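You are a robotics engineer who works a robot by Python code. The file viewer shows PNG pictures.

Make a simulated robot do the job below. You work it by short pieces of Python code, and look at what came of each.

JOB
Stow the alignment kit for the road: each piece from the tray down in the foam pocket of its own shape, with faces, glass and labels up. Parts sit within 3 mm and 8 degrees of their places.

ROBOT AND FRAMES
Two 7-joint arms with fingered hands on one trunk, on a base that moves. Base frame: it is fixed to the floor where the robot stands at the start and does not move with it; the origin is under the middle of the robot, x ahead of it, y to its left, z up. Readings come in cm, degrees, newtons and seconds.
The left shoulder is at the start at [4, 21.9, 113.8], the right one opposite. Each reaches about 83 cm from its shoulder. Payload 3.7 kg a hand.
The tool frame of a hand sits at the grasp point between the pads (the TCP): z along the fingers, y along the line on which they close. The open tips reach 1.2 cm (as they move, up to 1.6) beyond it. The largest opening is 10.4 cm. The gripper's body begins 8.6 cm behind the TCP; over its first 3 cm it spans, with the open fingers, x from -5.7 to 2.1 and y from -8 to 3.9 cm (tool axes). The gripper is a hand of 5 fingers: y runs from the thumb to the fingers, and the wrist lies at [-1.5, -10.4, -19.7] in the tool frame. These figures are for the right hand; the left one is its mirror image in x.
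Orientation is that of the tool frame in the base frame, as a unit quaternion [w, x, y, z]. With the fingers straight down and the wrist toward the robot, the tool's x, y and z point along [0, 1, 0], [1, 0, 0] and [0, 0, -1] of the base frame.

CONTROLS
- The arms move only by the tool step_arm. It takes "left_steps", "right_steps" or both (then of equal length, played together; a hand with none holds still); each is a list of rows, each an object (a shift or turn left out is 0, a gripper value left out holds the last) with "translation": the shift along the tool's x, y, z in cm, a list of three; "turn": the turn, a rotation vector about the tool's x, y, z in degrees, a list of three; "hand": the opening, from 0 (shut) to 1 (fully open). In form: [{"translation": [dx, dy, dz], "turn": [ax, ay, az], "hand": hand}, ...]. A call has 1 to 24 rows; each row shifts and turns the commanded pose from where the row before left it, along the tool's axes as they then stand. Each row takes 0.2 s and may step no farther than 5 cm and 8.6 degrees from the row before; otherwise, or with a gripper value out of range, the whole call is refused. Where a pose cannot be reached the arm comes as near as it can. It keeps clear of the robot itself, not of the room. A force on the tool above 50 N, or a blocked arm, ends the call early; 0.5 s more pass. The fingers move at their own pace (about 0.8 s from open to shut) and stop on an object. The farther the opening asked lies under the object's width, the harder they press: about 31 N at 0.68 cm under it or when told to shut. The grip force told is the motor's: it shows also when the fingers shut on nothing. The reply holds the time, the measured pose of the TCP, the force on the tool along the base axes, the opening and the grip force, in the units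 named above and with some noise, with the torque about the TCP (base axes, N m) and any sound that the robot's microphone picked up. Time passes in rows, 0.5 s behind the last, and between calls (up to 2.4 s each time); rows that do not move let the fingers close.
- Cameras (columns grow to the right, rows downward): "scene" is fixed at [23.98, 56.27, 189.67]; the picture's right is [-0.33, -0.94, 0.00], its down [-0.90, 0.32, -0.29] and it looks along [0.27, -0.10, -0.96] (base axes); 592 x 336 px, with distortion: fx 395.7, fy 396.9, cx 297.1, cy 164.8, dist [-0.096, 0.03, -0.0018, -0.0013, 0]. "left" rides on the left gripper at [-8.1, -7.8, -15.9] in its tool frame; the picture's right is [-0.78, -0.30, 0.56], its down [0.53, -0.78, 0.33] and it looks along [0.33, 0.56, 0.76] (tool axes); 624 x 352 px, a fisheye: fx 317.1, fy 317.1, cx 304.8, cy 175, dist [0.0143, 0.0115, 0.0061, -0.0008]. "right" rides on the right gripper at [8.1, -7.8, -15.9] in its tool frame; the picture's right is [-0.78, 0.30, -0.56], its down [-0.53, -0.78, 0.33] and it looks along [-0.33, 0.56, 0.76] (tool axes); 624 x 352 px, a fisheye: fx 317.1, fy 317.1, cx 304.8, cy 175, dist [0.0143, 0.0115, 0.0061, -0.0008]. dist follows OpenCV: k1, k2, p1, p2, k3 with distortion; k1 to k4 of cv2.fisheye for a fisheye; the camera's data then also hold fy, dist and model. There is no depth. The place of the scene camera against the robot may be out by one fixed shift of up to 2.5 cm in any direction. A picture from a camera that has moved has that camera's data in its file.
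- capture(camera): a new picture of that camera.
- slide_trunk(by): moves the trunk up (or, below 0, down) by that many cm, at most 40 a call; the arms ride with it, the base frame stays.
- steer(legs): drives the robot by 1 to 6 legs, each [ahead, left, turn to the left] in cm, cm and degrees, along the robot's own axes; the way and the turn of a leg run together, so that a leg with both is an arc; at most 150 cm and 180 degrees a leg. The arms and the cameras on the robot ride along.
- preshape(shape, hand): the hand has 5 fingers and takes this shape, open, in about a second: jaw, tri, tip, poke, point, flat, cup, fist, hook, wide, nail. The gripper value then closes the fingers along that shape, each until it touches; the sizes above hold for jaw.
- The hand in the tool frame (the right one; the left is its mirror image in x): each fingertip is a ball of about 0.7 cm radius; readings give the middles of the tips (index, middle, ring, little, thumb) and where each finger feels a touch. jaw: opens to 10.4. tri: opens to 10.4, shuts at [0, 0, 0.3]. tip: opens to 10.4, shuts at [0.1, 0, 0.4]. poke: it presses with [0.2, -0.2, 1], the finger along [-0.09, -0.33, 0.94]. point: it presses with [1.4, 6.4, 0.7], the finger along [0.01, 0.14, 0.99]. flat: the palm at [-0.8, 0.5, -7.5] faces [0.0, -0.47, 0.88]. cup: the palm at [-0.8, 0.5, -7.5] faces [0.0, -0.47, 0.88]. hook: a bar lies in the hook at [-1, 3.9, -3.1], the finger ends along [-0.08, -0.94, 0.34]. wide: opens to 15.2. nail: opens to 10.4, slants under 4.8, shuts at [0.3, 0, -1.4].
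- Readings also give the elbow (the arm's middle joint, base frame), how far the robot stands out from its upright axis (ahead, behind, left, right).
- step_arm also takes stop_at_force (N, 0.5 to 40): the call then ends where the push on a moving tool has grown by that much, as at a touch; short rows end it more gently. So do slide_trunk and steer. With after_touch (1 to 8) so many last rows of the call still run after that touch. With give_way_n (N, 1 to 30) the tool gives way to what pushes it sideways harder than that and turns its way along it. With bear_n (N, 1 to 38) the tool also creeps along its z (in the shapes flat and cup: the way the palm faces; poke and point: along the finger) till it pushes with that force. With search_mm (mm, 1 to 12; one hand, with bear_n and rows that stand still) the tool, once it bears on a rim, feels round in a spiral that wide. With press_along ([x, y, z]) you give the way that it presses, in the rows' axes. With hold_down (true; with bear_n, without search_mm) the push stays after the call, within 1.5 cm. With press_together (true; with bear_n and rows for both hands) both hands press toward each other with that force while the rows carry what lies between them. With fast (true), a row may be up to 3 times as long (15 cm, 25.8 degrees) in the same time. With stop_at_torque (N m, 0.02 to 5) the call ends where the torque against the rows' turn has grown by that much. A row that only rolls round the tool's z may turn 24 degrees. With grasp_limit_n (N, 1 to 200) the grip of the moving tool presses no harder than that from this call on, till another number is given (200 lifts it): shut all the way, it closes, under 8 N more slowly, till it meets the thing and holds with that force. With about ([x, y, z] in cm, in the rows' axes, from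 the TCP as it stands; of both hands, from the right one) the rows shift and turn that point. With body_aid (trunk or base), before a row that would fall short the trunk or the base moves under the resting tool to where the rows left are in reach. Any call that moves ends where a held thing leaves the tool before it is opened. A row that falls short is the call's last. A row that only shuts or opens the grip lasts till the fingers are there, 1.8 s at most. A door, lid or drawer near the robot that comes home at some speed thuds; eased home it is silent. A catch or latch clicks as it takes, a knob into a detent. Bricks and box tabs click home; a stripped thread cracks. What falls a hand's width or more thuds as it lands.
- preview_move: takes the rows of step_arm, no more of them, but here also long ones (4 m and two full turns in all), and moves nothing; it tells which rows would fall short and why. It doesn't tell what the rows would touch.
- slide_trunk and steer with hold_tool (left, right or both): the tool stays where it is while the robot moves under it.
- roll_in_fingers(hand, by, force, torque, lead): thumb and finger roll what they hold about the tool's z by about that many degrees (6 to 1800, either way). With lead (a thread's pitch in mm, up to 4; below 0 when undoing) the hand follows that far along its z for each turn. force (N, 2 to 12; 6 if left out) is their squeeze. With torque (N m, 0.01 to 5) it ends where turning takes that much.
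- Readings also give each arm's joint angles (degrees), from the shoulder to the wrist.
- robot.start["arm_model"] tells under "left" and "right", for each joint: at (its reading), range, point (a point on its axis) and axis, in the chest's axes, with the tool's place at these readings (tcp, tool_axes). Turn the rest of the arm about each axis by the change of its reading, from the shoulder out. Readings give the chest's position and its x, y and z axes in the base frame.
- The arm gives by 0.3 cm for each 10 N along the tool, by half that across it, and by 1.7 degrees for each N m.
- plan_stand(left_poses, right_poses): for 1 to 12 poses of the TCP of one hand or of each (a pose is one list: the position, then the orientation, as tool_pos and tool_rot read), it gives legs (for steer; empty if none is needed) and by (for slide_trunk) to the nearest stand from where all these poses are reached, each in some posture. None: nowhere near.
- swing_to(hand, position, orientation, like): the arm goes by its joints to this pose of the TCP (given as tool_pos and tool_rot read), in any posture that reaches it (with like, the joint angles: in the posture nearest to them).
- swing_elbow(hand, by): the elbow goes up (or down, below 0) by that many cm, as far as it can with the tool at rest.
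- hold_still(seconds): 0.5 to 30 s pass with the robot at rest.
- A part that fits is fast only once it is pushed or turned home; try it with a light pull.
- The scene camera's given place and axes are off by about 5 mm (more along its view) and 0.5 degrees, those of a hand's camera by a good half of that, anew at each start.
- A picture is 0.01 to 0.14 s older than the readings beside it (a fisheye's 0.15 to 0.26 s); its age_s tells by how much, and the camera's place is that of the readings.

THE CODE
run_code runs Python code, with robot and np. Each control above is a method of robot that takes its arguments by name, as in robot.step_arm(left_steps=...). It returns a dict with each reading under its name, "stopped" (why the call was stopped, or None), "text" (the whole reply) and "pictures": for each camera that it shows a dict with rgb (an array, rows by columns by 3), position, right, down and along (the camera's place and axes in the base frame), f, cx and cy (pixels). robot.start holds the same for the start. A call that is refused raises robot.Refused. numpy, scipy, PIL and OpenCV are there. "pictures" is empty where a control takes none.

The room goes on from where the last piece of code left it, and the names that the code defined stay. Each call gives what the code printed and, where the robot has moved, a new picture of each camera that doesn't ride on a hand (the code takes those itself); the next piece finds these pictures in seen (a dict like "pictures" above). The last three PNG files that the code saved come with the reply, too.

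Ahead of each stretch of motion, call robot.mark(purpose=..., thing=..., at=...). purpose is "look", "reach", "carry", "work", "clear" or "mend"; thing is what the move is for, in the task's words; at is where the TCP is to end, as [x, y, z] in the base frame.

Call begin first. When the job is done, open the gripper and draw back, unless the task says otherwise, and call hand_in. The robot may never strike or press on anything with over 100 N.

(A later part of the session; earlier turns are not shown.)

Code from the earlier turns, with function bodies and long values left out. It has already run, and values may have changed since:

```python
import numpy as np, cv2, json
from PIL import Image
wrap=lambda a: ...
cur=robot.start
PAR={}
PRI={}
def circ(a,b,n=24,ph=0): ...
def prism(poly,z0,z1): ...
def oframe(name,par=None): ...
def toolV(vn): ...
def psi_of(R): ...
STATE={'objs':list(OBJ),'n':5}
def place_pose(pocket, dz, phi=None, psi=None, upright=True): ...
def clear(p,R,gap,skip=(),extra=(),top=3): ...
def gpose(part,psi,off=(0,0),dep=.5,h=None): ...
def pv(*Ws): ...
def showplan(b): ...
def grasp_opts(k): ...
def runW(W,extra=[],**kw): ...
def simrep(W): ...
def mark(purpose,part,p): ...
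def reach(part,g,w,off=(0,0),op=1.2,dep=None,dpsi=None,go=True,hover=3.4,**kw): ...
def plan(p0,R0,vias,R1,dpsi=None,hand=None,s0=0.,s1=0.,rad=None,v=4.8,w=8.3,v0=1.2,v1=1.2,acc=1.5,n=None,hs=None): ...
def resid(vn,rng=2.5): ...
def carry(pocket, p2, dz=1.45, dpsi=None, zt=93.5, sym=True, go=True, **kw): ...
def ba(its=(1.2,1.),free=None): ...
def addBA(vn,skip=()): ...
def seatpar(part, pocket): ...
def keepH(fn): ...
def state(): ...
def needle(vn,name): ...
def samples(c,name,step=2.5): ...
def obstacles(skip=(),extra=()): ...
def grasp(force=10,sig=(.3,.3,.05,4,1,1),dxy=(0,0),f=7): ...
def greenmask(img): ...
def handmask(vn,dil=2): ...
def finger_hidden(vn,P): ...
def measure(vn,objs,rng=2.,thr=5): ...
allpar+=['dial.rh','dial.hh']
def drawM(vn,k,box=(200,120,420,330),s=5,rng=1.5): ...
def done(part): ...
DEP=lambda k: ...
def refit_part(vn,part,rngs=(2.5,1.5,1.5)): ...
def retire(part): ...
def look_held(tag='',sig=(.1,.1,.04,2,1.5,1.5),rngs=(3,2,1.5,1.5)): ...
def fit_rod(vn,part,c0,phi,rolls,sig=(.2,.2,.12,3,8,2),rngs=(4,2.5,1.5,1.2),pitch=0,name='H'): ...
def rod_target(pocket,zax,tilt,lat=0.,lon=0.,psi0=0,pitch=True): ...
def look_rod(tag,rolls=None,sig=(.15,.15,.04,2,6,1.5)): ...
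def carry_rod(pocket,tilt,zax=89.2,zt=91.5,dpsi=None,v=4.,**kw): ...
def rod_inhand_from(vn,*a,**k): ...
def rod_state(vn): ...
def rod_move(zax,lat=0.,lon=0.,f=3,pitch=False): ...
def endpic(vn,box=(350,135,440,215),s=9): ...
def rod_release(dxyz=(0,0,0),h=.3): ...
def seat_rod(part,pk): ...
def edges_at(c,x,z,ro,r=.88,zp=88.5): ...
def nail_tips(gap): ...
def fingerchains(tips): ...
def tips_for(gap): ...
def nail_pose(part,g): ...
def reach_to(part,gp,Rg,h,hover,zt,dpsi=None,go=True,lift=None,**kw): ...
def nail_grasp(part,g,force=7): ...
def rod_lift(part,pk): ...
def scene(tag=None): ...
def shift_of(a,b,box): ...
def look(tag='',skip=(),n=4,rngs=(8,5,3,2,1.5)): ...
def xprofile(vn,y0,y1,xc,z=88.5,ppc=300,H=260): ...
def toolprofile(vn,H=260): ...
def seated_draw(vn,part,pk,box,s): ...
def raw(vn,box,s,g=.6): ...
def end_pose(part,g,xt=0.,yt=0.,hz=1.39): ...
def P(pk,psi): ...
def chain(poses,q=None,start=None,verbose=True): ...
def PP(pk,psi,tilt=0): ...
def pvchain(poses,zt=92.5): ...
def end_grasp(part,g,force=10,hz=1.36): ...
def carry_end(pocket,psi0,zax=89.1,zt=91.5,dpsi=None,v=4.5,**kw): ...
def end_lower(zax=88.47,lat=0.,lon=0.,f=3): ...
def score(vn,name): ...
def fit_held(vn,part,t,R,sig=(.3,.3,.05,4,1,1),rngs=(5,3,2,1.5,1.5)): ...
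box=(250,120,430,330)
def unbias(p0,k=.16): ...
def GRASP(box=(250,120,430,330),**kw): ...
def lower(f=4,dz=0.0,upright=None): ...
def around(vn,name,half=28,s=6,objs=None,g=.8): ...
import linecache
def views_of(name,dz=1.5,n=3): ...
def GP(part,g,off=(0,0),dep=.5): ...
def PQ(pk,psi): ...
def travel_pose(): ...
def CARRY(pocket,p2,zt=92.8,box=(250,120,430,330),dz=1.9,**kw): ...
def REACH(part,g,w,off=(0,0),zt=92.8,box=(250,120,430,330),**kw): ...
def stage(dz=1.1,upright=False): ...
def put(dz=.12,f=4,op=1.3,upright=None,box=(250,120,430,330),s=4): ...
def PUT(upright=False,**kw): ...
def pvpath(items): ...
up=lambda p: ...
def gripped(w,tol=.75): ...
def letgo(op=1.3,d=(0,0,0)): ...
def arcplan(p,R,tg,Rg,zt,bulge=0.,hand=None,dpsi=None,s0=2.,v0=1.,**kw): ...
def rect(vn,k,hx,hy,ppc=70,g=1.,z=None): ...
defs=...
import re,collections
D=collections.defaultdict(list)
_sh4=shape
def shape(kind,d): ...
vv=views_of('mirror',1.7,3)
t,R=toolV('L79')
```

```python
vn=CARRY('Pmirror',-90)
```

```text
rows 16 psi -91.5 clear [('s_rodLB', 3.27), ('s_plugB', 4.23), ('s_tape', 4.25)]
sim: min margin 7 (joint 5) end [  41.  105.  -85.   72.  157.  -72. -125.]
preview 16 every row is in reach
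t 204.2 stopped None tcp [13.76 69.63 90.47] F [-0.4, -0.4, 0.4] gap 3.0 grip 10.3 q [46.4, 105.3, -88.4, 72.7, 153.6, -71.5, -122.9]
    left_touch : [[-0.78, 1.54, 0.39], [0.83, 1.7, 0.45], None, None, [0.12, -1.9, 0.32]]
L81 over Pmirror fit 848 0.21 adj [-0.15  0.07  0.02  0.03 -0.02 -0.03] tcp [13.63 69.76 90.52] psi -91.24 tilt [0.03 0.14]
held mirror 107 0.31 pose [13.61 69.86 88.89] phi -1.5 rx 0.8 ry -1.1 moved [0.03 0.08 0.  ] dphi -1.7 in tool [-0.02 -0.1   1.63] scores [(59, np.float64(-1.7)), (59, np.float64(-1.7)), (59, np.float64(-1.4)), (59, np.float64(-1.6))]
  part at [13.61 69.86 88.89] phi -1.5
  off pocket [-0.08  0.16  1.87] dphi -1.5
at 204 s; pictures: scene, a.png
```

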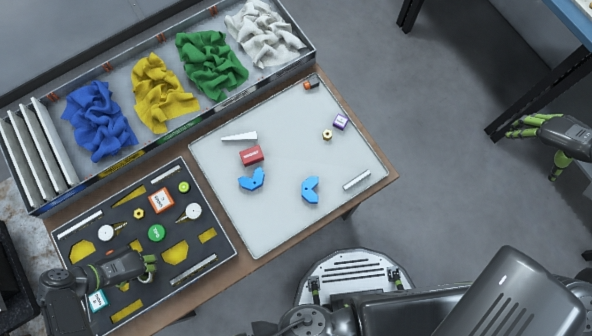

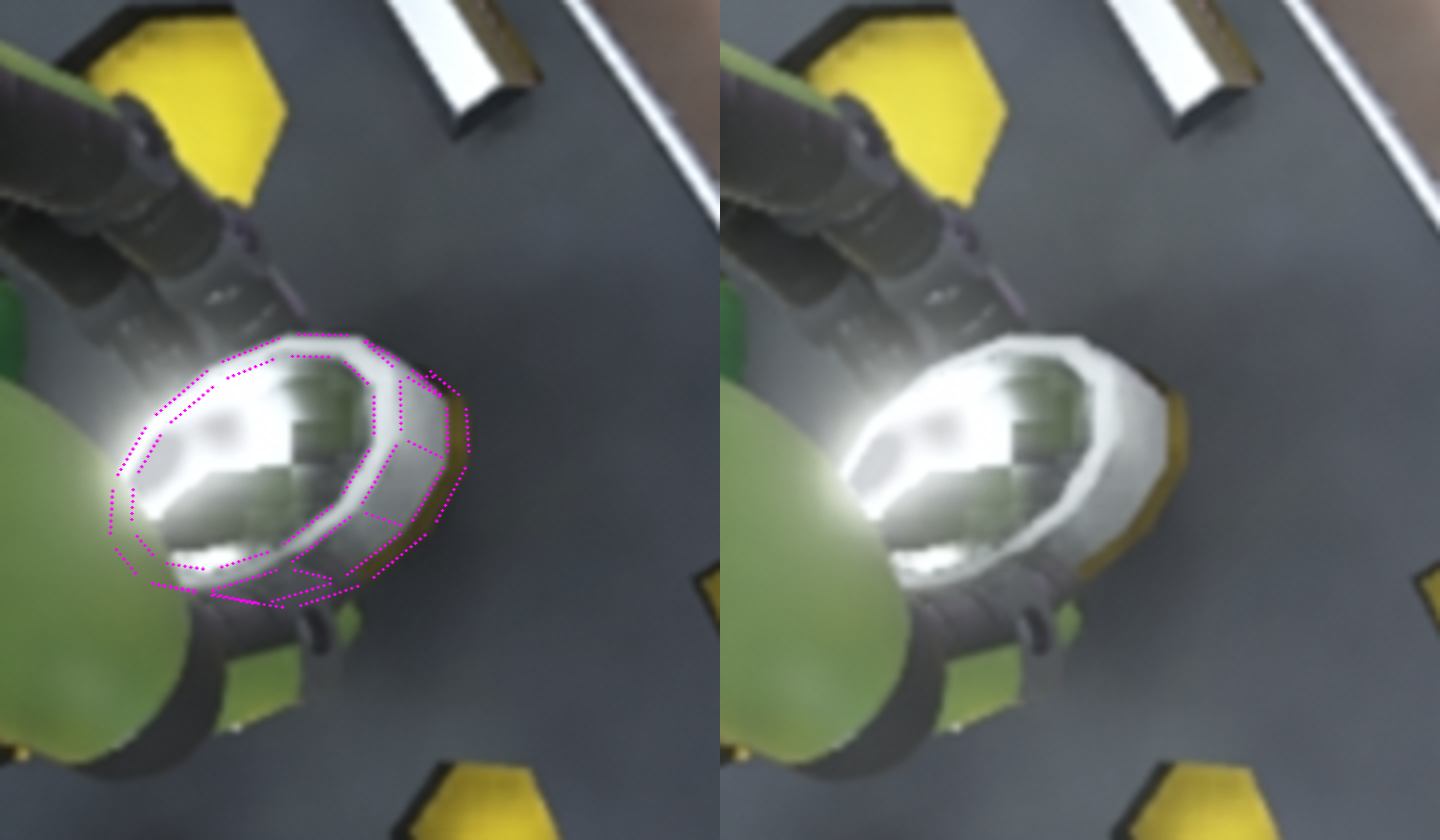

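```python
vn=PUT()
```

```text
stage shift [ 0.04 -0.05 -0.77] turn [-0.13  0.03  1.45]
t 205.2 stopped None tcp [13.74 69.51 89.67] F [0.5, 0.6, -0.3] gap 3.0 grip 9.7 q [46.5, 104.5, -89.6, 72.3, 154.9, -70.5, -122.9]
    left_touch : [[-0.76, 1.51, 0.44], [0.78, 1.69, 0.43], None, None, [0.12, -1.81, 0.33]]
L82 just over Pmirror fit 818 0.26 adj [ 0.02 -0.01  0.05 -0.01  0.05  0.01] tcp [13.72 69.43 89.77] psi -90.03 tilt [-0.18 -0.22]
held mirror 111 0.26 pose [13.7  69.52 88.15] phi -0.4 rx 0.7 ry -1.1 moved [0.01 0.01 0.01] dphi -0.2 in tool [-0.01 -0.1   1.62] scores [(59, np.float64(-0.2)), (58, np.float64(-0.2)), (58, np.float64(-0.2)), (58, np.float64(-0.2))]
  part at [13.7  69.52 88.15] phi -0.4
  off pocket [ 0.01 -0.17  1.13] dphi -0.4
shift [-0.02  0.17 -1.01] turn [ 0.22 -0.18  0.4 ] to z 89.18, left over floor 0.54
t 206.3 stopped None tcp [13.69 69.66 89.03] F [0.4, 0.0, 0.3] gap 3.0 grip 9.9 q [46.5, 104.3, -90.7, 72.1, 155.6, -69.4, -123.6]
    left_touch : [[-0.85, 1.59, 0.41], [0.81, 1.78, 0.39], None, None, [0.06, -1.79, 0.29]]
L83 down in Pmirror fit 890 0.29 adj [-0.04 -0.06  0.11  0.06 -0.01 -0.06] tcp [13.65 69.68 89.31] psi -89.52 tilt [0.06 0.13]
held mirror 92 0.36 pose [13.67 69.78 87.69] phi 0.6 rx 1.0 ry -2.2 moved [ 0.03 -0.01  0.  ] dphi 0.5 in tool [ 0.02 -0.1   1.62] scores [(44, np.float64(0.5)), (44, np.float64(0.4)), (44, np.float64(0.5)), (44, np.float64(0.4))]
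  part at [13.67 69.78 87.69] phi 0.6
  off pocket [-0.02  0.09  0.66] dphi 0.7
NOT released
at 206 s; pictures: scene, a.png
```

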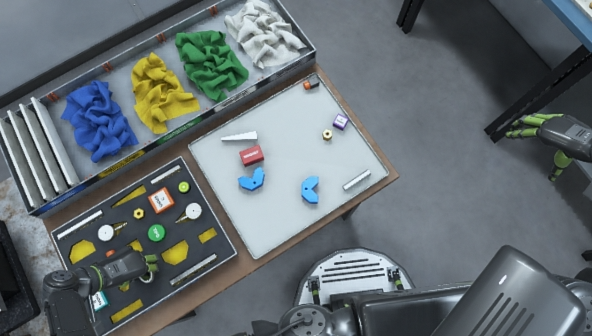

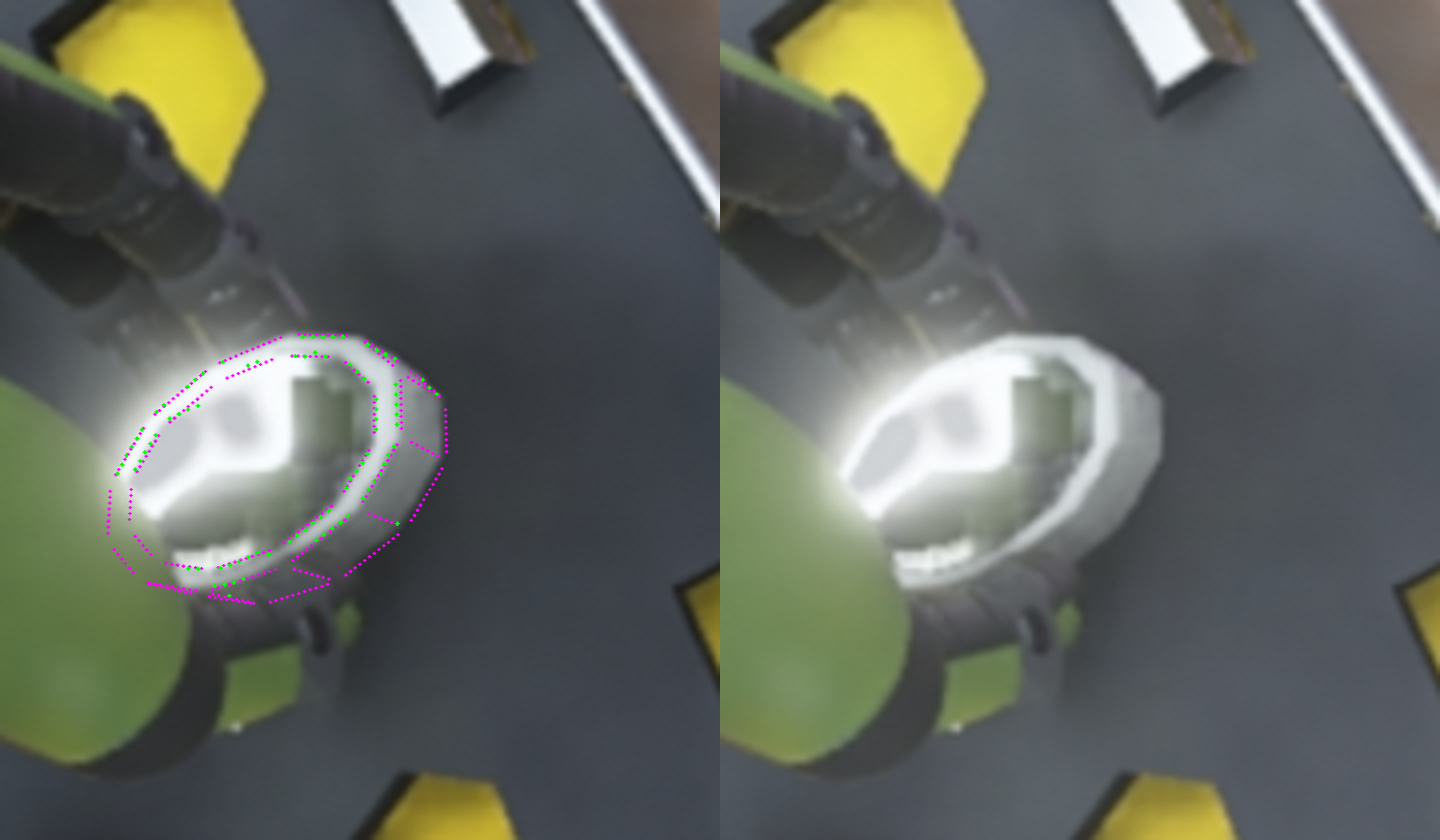

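```python
vn=letgo(1.2); Image.fromarray(np.hstack([drawM(vn,'s_mirror',box,4),raw(vn,box,4,1.)])).save('a.png')
```

```text
t 207.8 stopped None tcp [13.67 69.69 89.06] F [0.0, 0.4, 1.0] gap 4.65 grip 0.0 q [46.5, 104.3, -90.7, 72.1, 155.5, -69.4, -123.6]
    left_mean force : [0.06, -0.45, -0.29]
    right_mean force : [0.07, 0.11, 0.12]
tips [[-0.95, 2.95, 0.45], [0.94, 3.08, 0.4], [2.49, -0.67, -5.46], [3.53, -0.78, -6.3], [-0.02, -3.21, 0.27]]
L84 seated mirror fit 866 0.32 adj [-0.01 -0.06  0.02  0.04  0.08 -0.05] tcp [13.64 69.71 89.25] psi -89.54 tilt [0.01 0.15]
SEAT mirror 103 0.22 offset [0.08 0.05 0.06] dphi 0.1 rx -0.8 ry -0.8 sd [0.07 0.07 0.1  0.97 0.99 1.07]
at 208 s; pictures: scene, a.png
```

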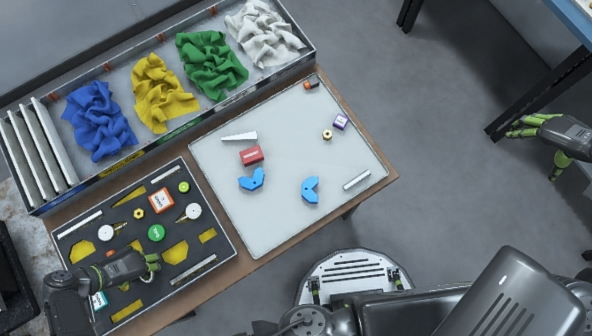

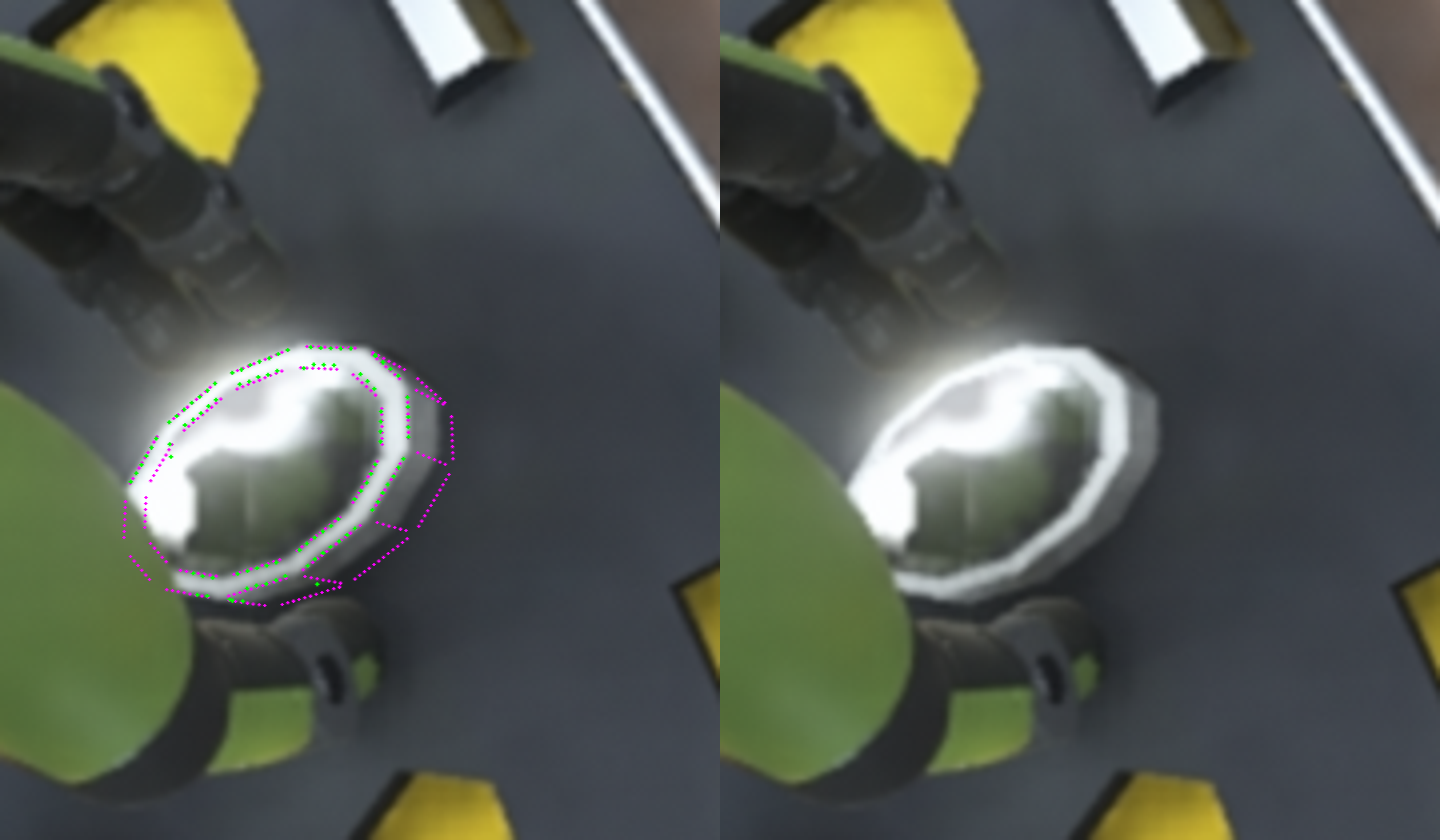

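```python
done('mirror'); travel_pose(); p,R=STATE['pose']
for nm,(k,gp,Rg,_),bs in(('brB0',GP('brB',0,(-.35,0)),(0,3)),('plugA',GP('plugA',-90,(-.6,0)),(0,)),('purple',GP('purple',-90),(0,)),('nutA',GP('nutA',330),(0,))):
    for b in bs:
        W=arcplan(p,R,gp+[0,0,3.4],Rg,92.8,b); print(nm,b,len(W),end=' '); pv(W,[(gp,Rg,None)]); simrep(W)
pvchain([GP('brB',0,(-.35,0)),PQ('Pbr2',0),GP('magnet',-90),PQ('Pmagnet',0),GP('wedge',-90,(-1,0)),PQ('Pwedge',0),GP('plugA',-90,(-.6,0))],zt=92.8)
```

```text
brB0 0 15 preview 16 every row is in reach
sim: min margin 0 (joint 5) end [-50. 147. -10. 132. 164.  42.   5.]
brB0 3 15 preview 16 every row is in reach
sim: min margin 10 (joint 5) end [ 28.  68. -44. 129.  30. -83.  78.]
plugA 0 19 preview 20 every row is in reach
sim: min margin 10 (joint 5) end [ 65.  10. -58.  53.  24. -73.  57.]
purple 0 18 preview 19 every row is in reach
sim: min margin 10 (joint 5) end [ 58.  29. -64.  90.  50. -63.  20.]
nutA 0 17 preview 18 every row is in reach
sim: min margin 10 (joint 5) end [ 65.  34. -69.  77.  98. -68. -54.]
every row is in reach
at 208 s; pictures: scene
```

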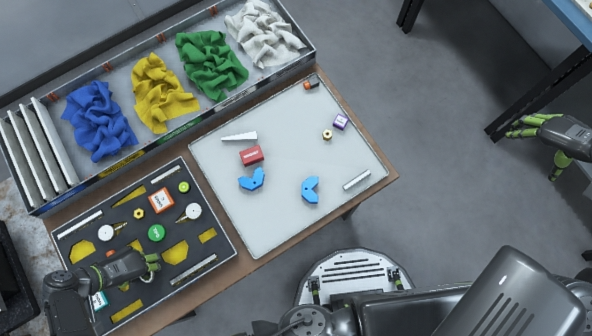

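```python
def reach_plan(part,psi,w,off=(0,0),dep=.5,h=None,hover=3.2,zt=93.5,op=1.3,dpsi=None,R1=None,bulge=0.,**kw):
    p,R=STATE['pose']; g,Rg=gpose(part,psi,off,dep,h); Rg=Rg if R1 is None else R1; hv_=g+[0,0,hover]; h0=cur['left_finger_gap']/10.25
    STATE['g']=dict(part=part,psi=psi,w=w,off=off,dep=dep,h=h,rel=oframe(part)[1].T@Rg)
    return arcplan(p,R,hv_,Rg,zt,bulge,hand=(STATE.get('hand',h0),(w+op)/10.25),dpsi=dpsi,**kw)
def carry(pocket,p2,dz=1.45,dpsi=None,zt=93.5,sym=True,go=True,bulge=0.,**kw):
    part=STATE['part']; p,R=STATE['pose']; hp,hR=STATE['inhand']; Sy=grasp_opts(part)[1]; ph=oframe(pocket)[2]['phi']
    phi=min([ph+s for s in Sy],key=lambda a:abs(wrap(psi_of(place_pose(pocket,dz,a)[1])-p2)))
    tg,Rt=place_pose(pocket,dz,phi,upright=False); STATE['pl']=dict(pocket=pocket,phi=phi)
    W=arcplan(p,R,tg,Rt,zt,bulge,dpsi=None if dpsi is None else dpsi+wrap(psi_of(Rt)-psi_of(R)-dpsi),s0=3,v0=.7,**kw)
    print('rows',len(W),'psi %.1f'%psi_of(Rt),'clear',clear(tg-[0,0,dz-.1],Rt,STATE['g']['w']+1.2)); simrep(W)
    if not pv(W) or not go: return None
    mark('carry',part,tg-[0,0,dz]); r=runW(W,extra=[{}] if len(W)!=24 else [])
    vn=look_held('over '+pocket); print('  off pocket',oframe('H')[0]-oframe(pocket)[0],'dphi %.1f'%wrap(PAR['H.phi']-phi)); return vn
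vn=REACH('brB',0,3.7,(-.35,0),op=1.1,bulge=3.5)
```

```text
rows 15 psi -2.1 clear [('magnet', 0.42), ('wedge', 7.5), ('rim', 7.75)]
sim: min margin 10 (joint 5) end [ 26.  67. -49. 126.  25. -79.  80.]
preview 16 every row is in reach
t 212.3 stopped None tcp [19.94 34.43 91.02] F [-0.1, -0.2, 0.1] gap 4.77 grip 0.1 q [22.8, 65.5, -36.8, 129.9, 29.4, -85.7, 74.7]
L85 over brB fit 551 0.24 adj [-0.    0.09  0.13 -0.03  0.01 -0.03] tcp [19.84 34.48 91.03] psi -2.16 tilt [0.15 0.08]
refit brB 142 0.22 [ 0.02  0.03 -0.22]
tips [[-0.95, 3.09, 0.43], [0.89, 3.1, 0.43], [2.49, -0.67, -5.46], [3.68, -0.91, -6.18], [-0.02, -3.21, 0.27]]
at 212 s; pictures: scene, a.png
```

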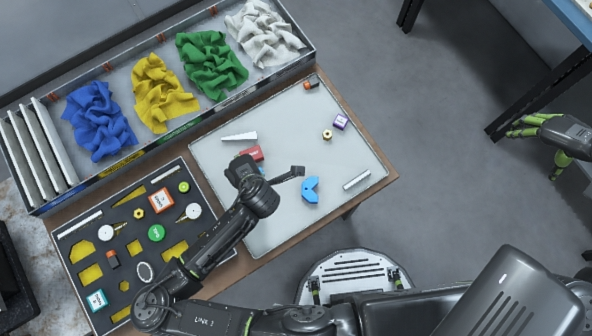

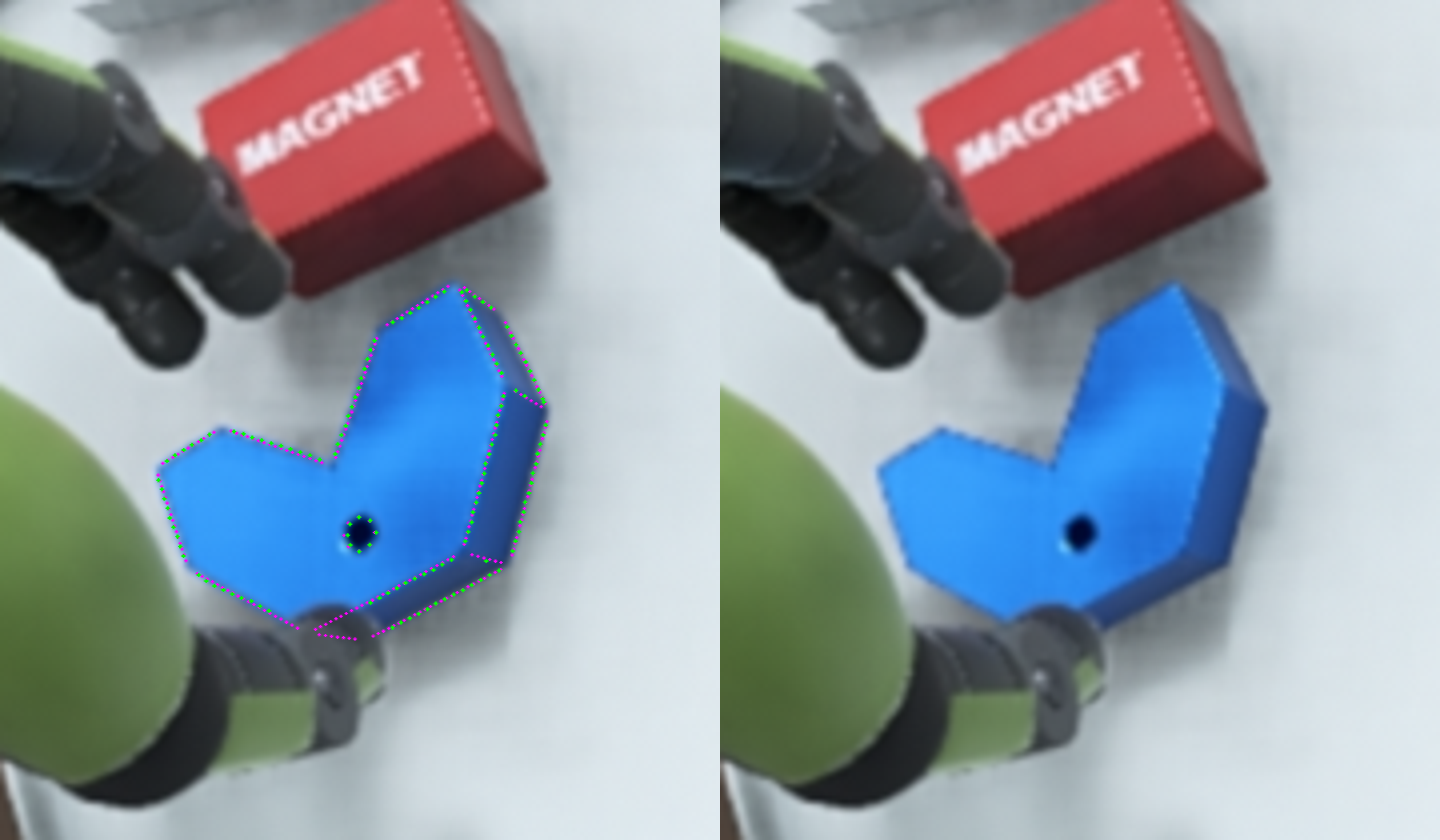

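```python
vn=GRASP(f=5); gripped(3.7)
```

```text
correction [-0.05 -0.02 -3.47] -0.1 to [19.77 34.58 87.56]
t 215.7 stopped None tcp [19.92 34.49 87.47] F [0.1, -0.4, -0.3] gap 3.33 grip 10.2 q [19.0, 63.9, -39.0, 126.7, 23.9, -81.3, 75.9]
    left_mean force : [-0.2, -0.19, 0.02]
    left_touch : [[-1.11, 1.73, 0.35], [1.19, 1.88, 0.41], None, None, [0.04, -1.94, 0.32]]
    right_mean force : [-0.33, 0.39, -0.03]
tips [[-0.76, 2.06, 0.37], [0.92, 2.28, 0.28], [2.47, -0.68, -6.19], [3.61, -0.69, -6.92], [0.01, -2.41, 0.26]]
L86 gripped brB fit 494 0.24 adj [-0.1   0.18 -0.01 -0.    0.04 -0.09] tcp [19.79 34.65 87.42] psi -2.15 tilt [0.11 0.07]
held brB 132 0.15 pose [19.95 34.55 85.49] phi -3.7 rx 0.3 ry -0.1 moved [-0.17 -0.02 -0.02] dphi -1.4 in tool [-0.1   0.16  1.94] scores [(73, np.float64(-1.4)), (73, np.float64(-1.4)), (73, np.float64(-1.3)), (73, np.float64(-1.3)), (73, np.float64(-1.2)), (72, np.float64(-1.1))]
grip ok
at 216 s; pictures: scene, a.png
```

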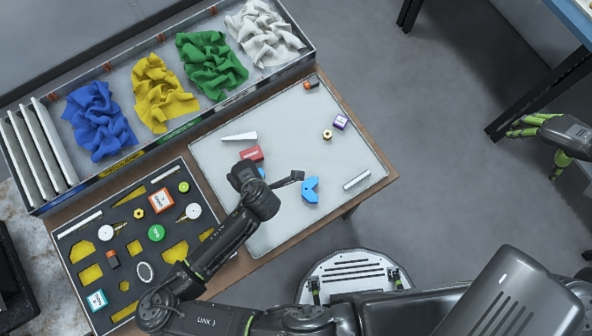

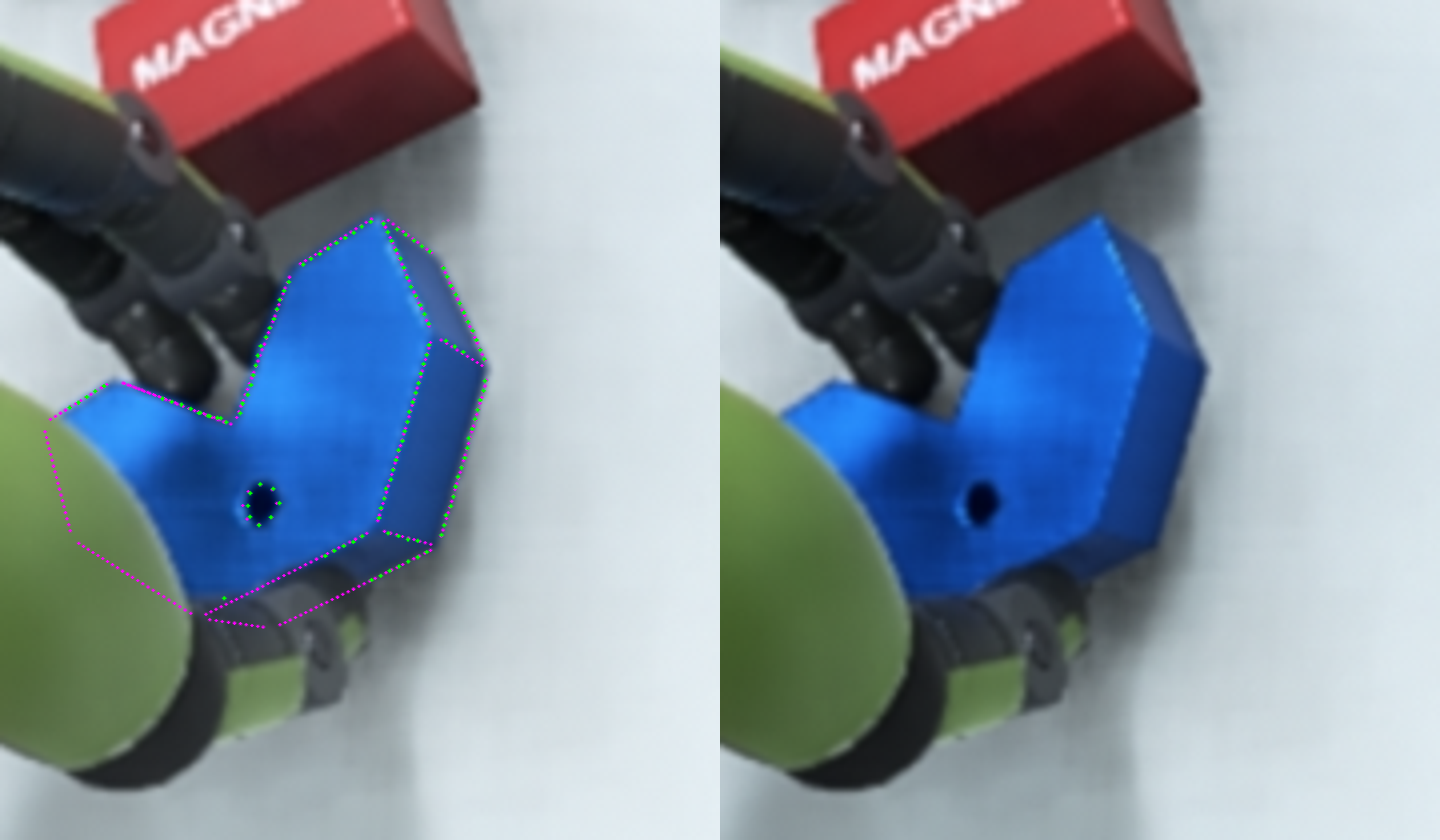

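```python
vn=CARRY('Pbr2',0)
```

```text
rows 11 psi 1.4 clear [('s_rodLB', 0.41), ('s_tape', 1.03), ('s_dialB', 4.44)]
sim: min margin 8 (joint 4) end [ 23. 122. -80. 126.  -2. -21. 120.]
preview 11 every row is in reach
t 219.0 stopped None tcp [13.81 61.01 90.81] F [-1.0, 0.3, -0.8] gap 3.27 grip 10.2 q [28.6, 122.1, -82.2, 127.0, 7.2, -21.0, 109.8]
    left_touch : [[-1.08, 1.68, 0.38], [1.14, 1.84, 0.28], None, None, [-0.04, -1.93, 0.22]]
L87 over Pbr2 fit 925 0.32 adj [-0.06  0.02 -0.06  0.32  0.11 -0.02] tcp [13.56 61.11 90.89] psi 1.48 tilt [-0.26 -0.15]
held brB 127 0.19 pose [13.74 61.05 88.94] phi 0.4 rx 0.7 ry 1.1 moved [ 0.02  0.05 -0.01] dphi 0.5 in tool [-0.05  0.19  1.95] scores [(68, np.float64(0.5)), (68, np.float64(0.5)), (68, np.float64(0.5)), (68, np.float64(0.4))]
  part at [13.74 61.05 88.94] phi 0.4
  off pocket [0.06 0.03 1.92] dphi 0.5
at 219 s; pictures: scene, a.png
```

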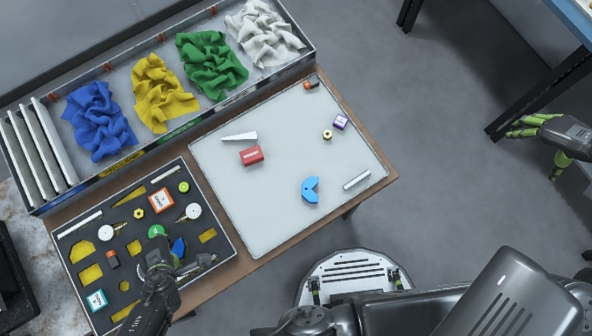

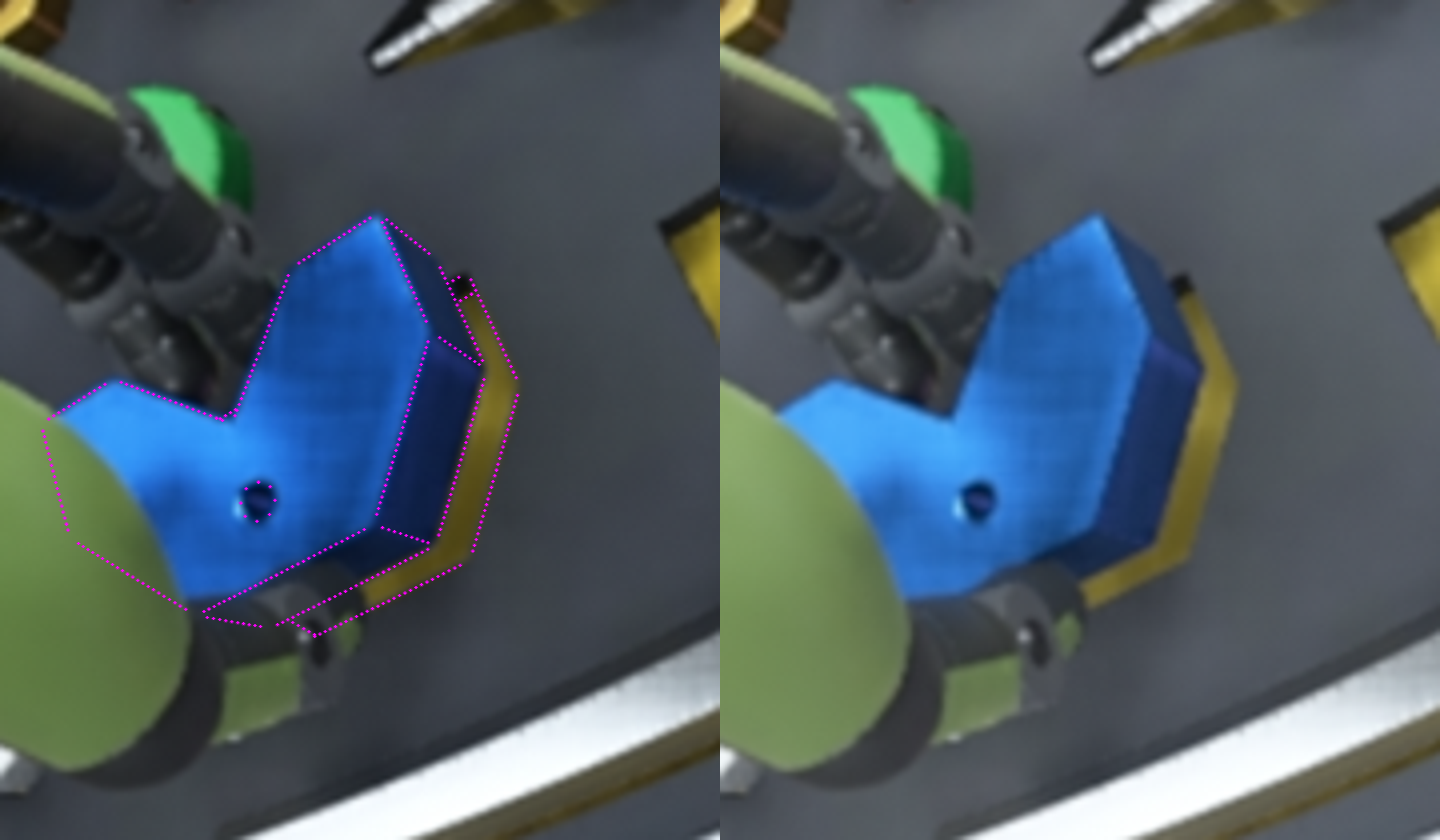

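```python
vn=PUT(op=1.0)
```

```text
stage shift [-0.1   0.08 -0.82] turn [ 0.13 -0.27 -0.51]
t 219.9 stopped None tcp [13.57 61.03 89.97] F [-0.3, -0.2, -0.5] gap 3.27 grip 9.9 q [30.6, 120.8, -84.7, 126.5, 4.9, -21.9, 110.0]
    left_touch : [[-1.1, 1.72, 0.36], [1.19, 1.83, 0.32], None, None, [-0.01, -1.97, 0.2]]
L88 just over Pbr2 fit 932 0.32 adj [-0.06 -0.02  0.16  0.07 -0.02 -0.05] tcp [13.51 61.13 90.07] psi 0.99 tilt [0.19 0.04]
held brB 126 0.2 pose [13.7  61.09 88.11] phi 0.1 rx 1.2 ry 0.9 moved [-0.    0.01 -0.01] dphi 0.1 in tool [-0.04  0.19  1.96] scores [(62, np.float64(0.1)), (62, np.float64(0.1)), (62, np.float64(0.1)), (62, np.float64(0.1))]
  part at [13.7  61.09 88.11] phi 0.1
  off pocket [0.02 0.07 1.09] dphi 0.1
shift [-0.01 -0.07 -0.97] turn [-0.03  0.19 -0.15] to z 89.18, left over floor 0.20
t 221.2 stopped None tcp [13.5  61.07 89.1 ] F [-0.3, -0.4, -1.5] gap 3.27 grip 10.3 q [31.8, 119.2, -86.4, 125.7, 3.6, -22.6, 110.3]
    left_touch : [[-1.05, 1.66, 0.41], [1.18, 1.9, 0.26], None, None, [0.01, -1.92, 0.34]]
L89 down in Pbr2 fit 981 0.37 adj [-0.09 -0.17  0.12  0.   -0.07 -0.07] tcp [13.47 61.06 89.11] psi 0.93 tilt [ 0.25 -0.15]
held brB 88 0.18 pose [13.65 61.02 87.15] phi 0.1 rx 1.0 ry 1.2 moved [-0.02  0.   -0.  ] dphi 0.1 in tool [-0.04  0.17  1.96] scores [(51, np.float64(0.1)), (51, np.float64(0.0)), (51, np.float64(0.0)), (51, np.float64(0.0))]
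  part at [13.65 61.02 87.15] phi 0.1
  off pocket [-0.03  0.    0.13] dphi 0.1
t 222.7 stopped None tcp [13.46 61.05 89.1 ] F [0.3, 0.9, 0.6] gap 4.83 grip 0.0 q [32.0, 119.2, -86.6, 125.8, 3.4, -22.7, 110.4]
    left_mean force : [0.11, 0.07, 0.41]
    left_touch : [[-1.27, 3.28, 1.23], [1.31, 2.95, 1.14], None, None, [-0.37, -3.49, 1.13]]
    right_mean force : [0.14, -0.04, -0.15]
tips [[-0.82, 3.13, 0.42], [0.75, 3.03, 0.29], [2.5, -0.7, -5.6], [3.51, -0.76, -6.19], [0.08, -3.2, 0.3]]
L90 seated brB fit 934 0.38 adj [-0.07 -0.07 -0.03 -0.1  -0.06 -0.03] tcp [13.42 61.1  89.08] psi 1.00 tilt [ 0.31 -0.05]
SEAT brB 100 0.14 offset [-0.04 -0.   -0.05] dphi -0.6 rx -0.1 ry -0.1 sd [0.05 0.05 0.08 0.35 0.6  0.61]
at 223 s; pictures: scene, a.png
```

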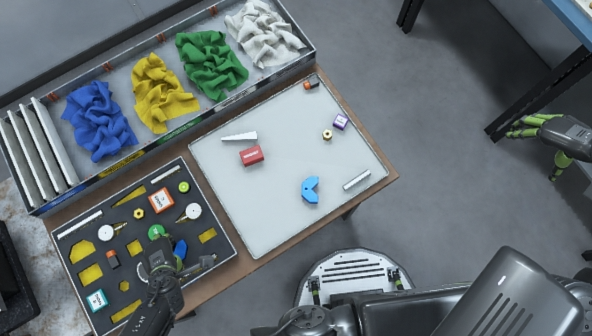

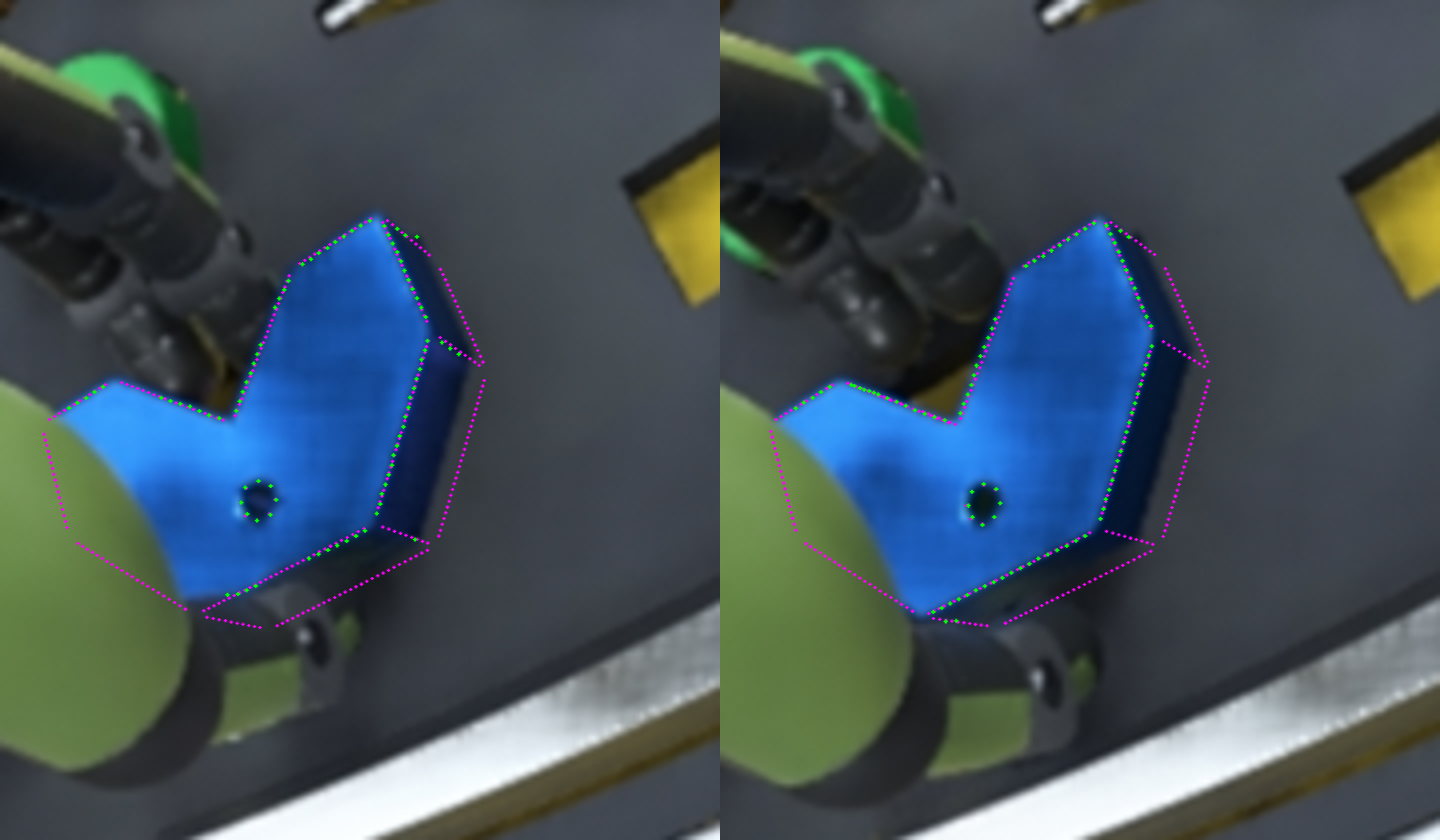

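```python
done('brB')
for dep in(.5,.7,.9): print(dep,clear(*GP('magnet',-90,(0,0),dep)[1:3],3.65+1.2,['magnet']))
vn=REACH('magnet',-90,3.65,dep=.8,zt=93.2)
```

```text
0.5 [('wedge', 1.02), ('rim', 8.17), ('bin', 9)]
0.7 [('wedge', 0.94), ('rim', 8.09), ('bin', 9)]
0.9 [('wedge', 0.85), ('rim', 8.02), ('bin', 9)]
rows 11 psi -10.5 clear [('wedge', 0.9), ('rim', 8.05), ('bin', 9)]
sim: min margin 13 (joint 4) end [ 26.  55. -36. 112.  29. -76.  56.]
preview 12 every row is in reach
t 226.4 stopped None tcp [25.91 31.19 91.25] F [0.3, -0.1, 0.2] gap 4.86 grip 0.0 q [25.4, 52.2, -27.5, 115.4, 31.3, -83.5, 51.1]
L91 over magnet fit 321 0.21 adj [-0.06 -0.11 -0.15 -0.07  0.05 -0.13] tcp [25.97 31.17 91.25] psi -10.82 tilt [-0.49 -0.05]
refit magnet 126 0.21 [ 0.03  0.05 -0.2 ]
tips [[-0.82, 3.13, 0.42], [0.75, 3.03, 0.29], [2.48, -0.78, -5.51], [3.51, -0.76, -6.19], [0.0, -3.2, 0.3]]
at 226 s; pictures: scene, a.png
```

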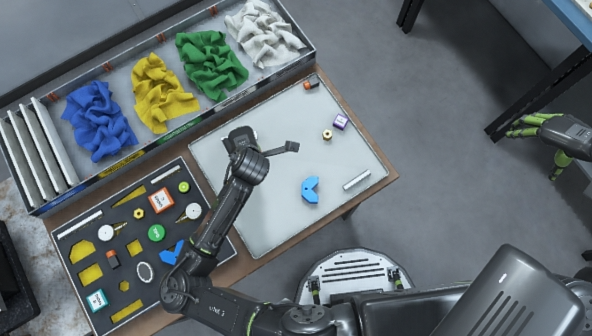

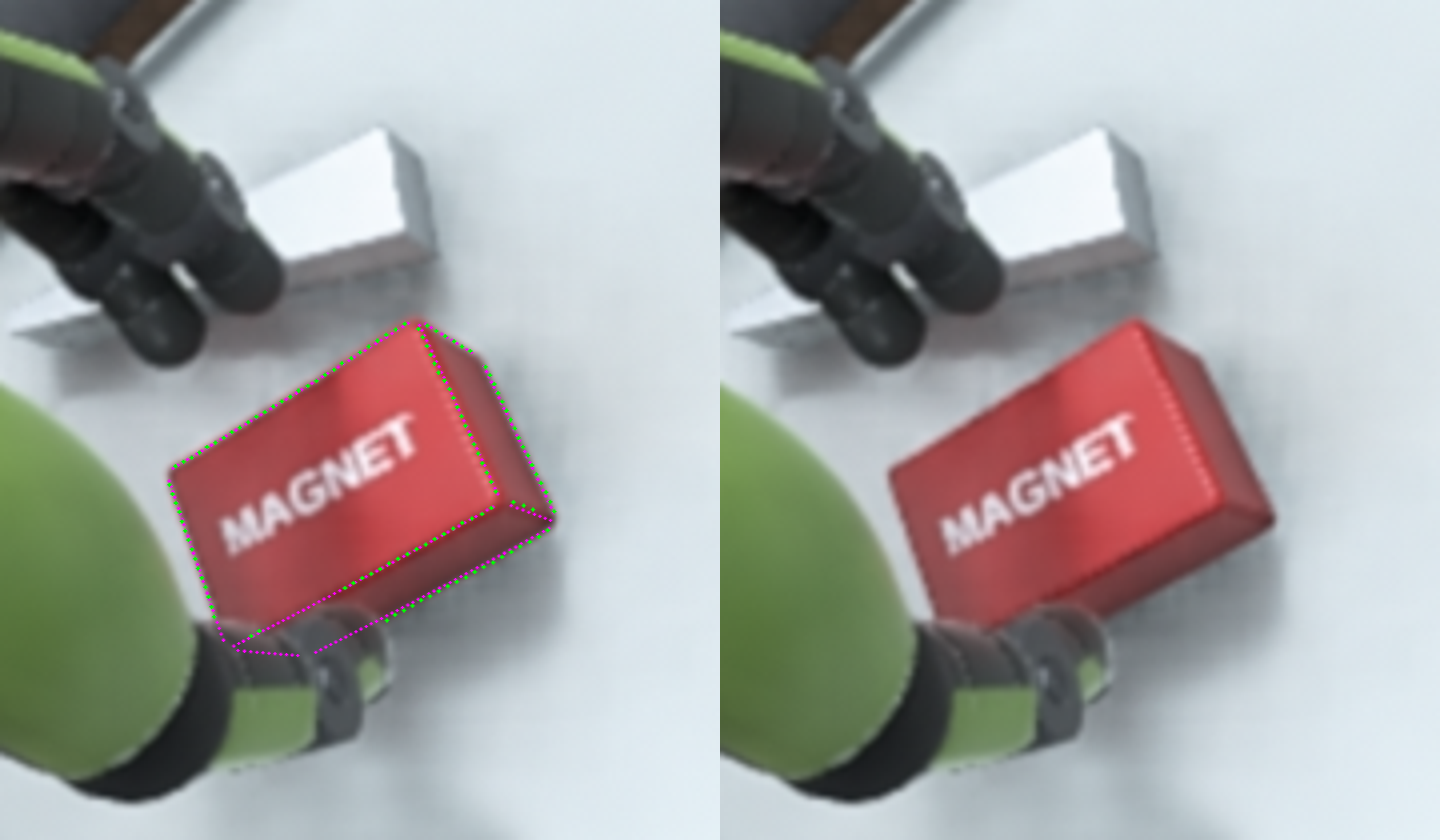

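```python
vn=GRASP(force=16); gripped(3.65)
```

```text
correction [ 0.24  0.09 -3.28] 0.1 to [26.16 31.37 87.98]
t 229.7 stopped None tcp [26.29 31.32 87.97] F [0.3, -0.3, -0.5] gap 3.22 grip 15.5 q [22.2, 51.2, -28.7, 112.8, 27.4, -78.6, 51.4]
    left_mean force : [-0.26, -0.1, -0.01]
    left_touch : [[-0.85, 1.91, 0.44], [0.79, 1.94, 0.39], None, None, [-0.04, -1.88, 0.31]]
    right_mean force : [0.02, 0.22, 0.09]
tips [[-0.81, 2.35, 0.41], [0.79, 2.24, 0.39], [2.41, -0.69, -6.21], [3.61, -0.82, -6.7], [0.02, -2.36, 0.27]]
L92 gripped magnet fit 207 0.16 adj [-0.02  0.14 -0.03 -0.05 -0.12 -0.07] tcp [26.25 31.43 88.09] psi -10.94 tilt [0.16 0.15]
held magnet 111 0.19 pose [26.14 31.35 85.55] phi 79.0 rx 0.1 ry 0.5 moved [-0.02 -0.02  0.04] dphi -0.2 in tool [-0.12 -0.11  2.54] scores [(59, np.float64(-0.2)), (59, np.float64(-0.2)), (58, np.float64(-0.2)), (58, np.float64(-0.2)), (58, np.float64(-0.2)), (58, np.float64(-0.1))]
grip ok
at 230 s; pictures: scene, a.png
```

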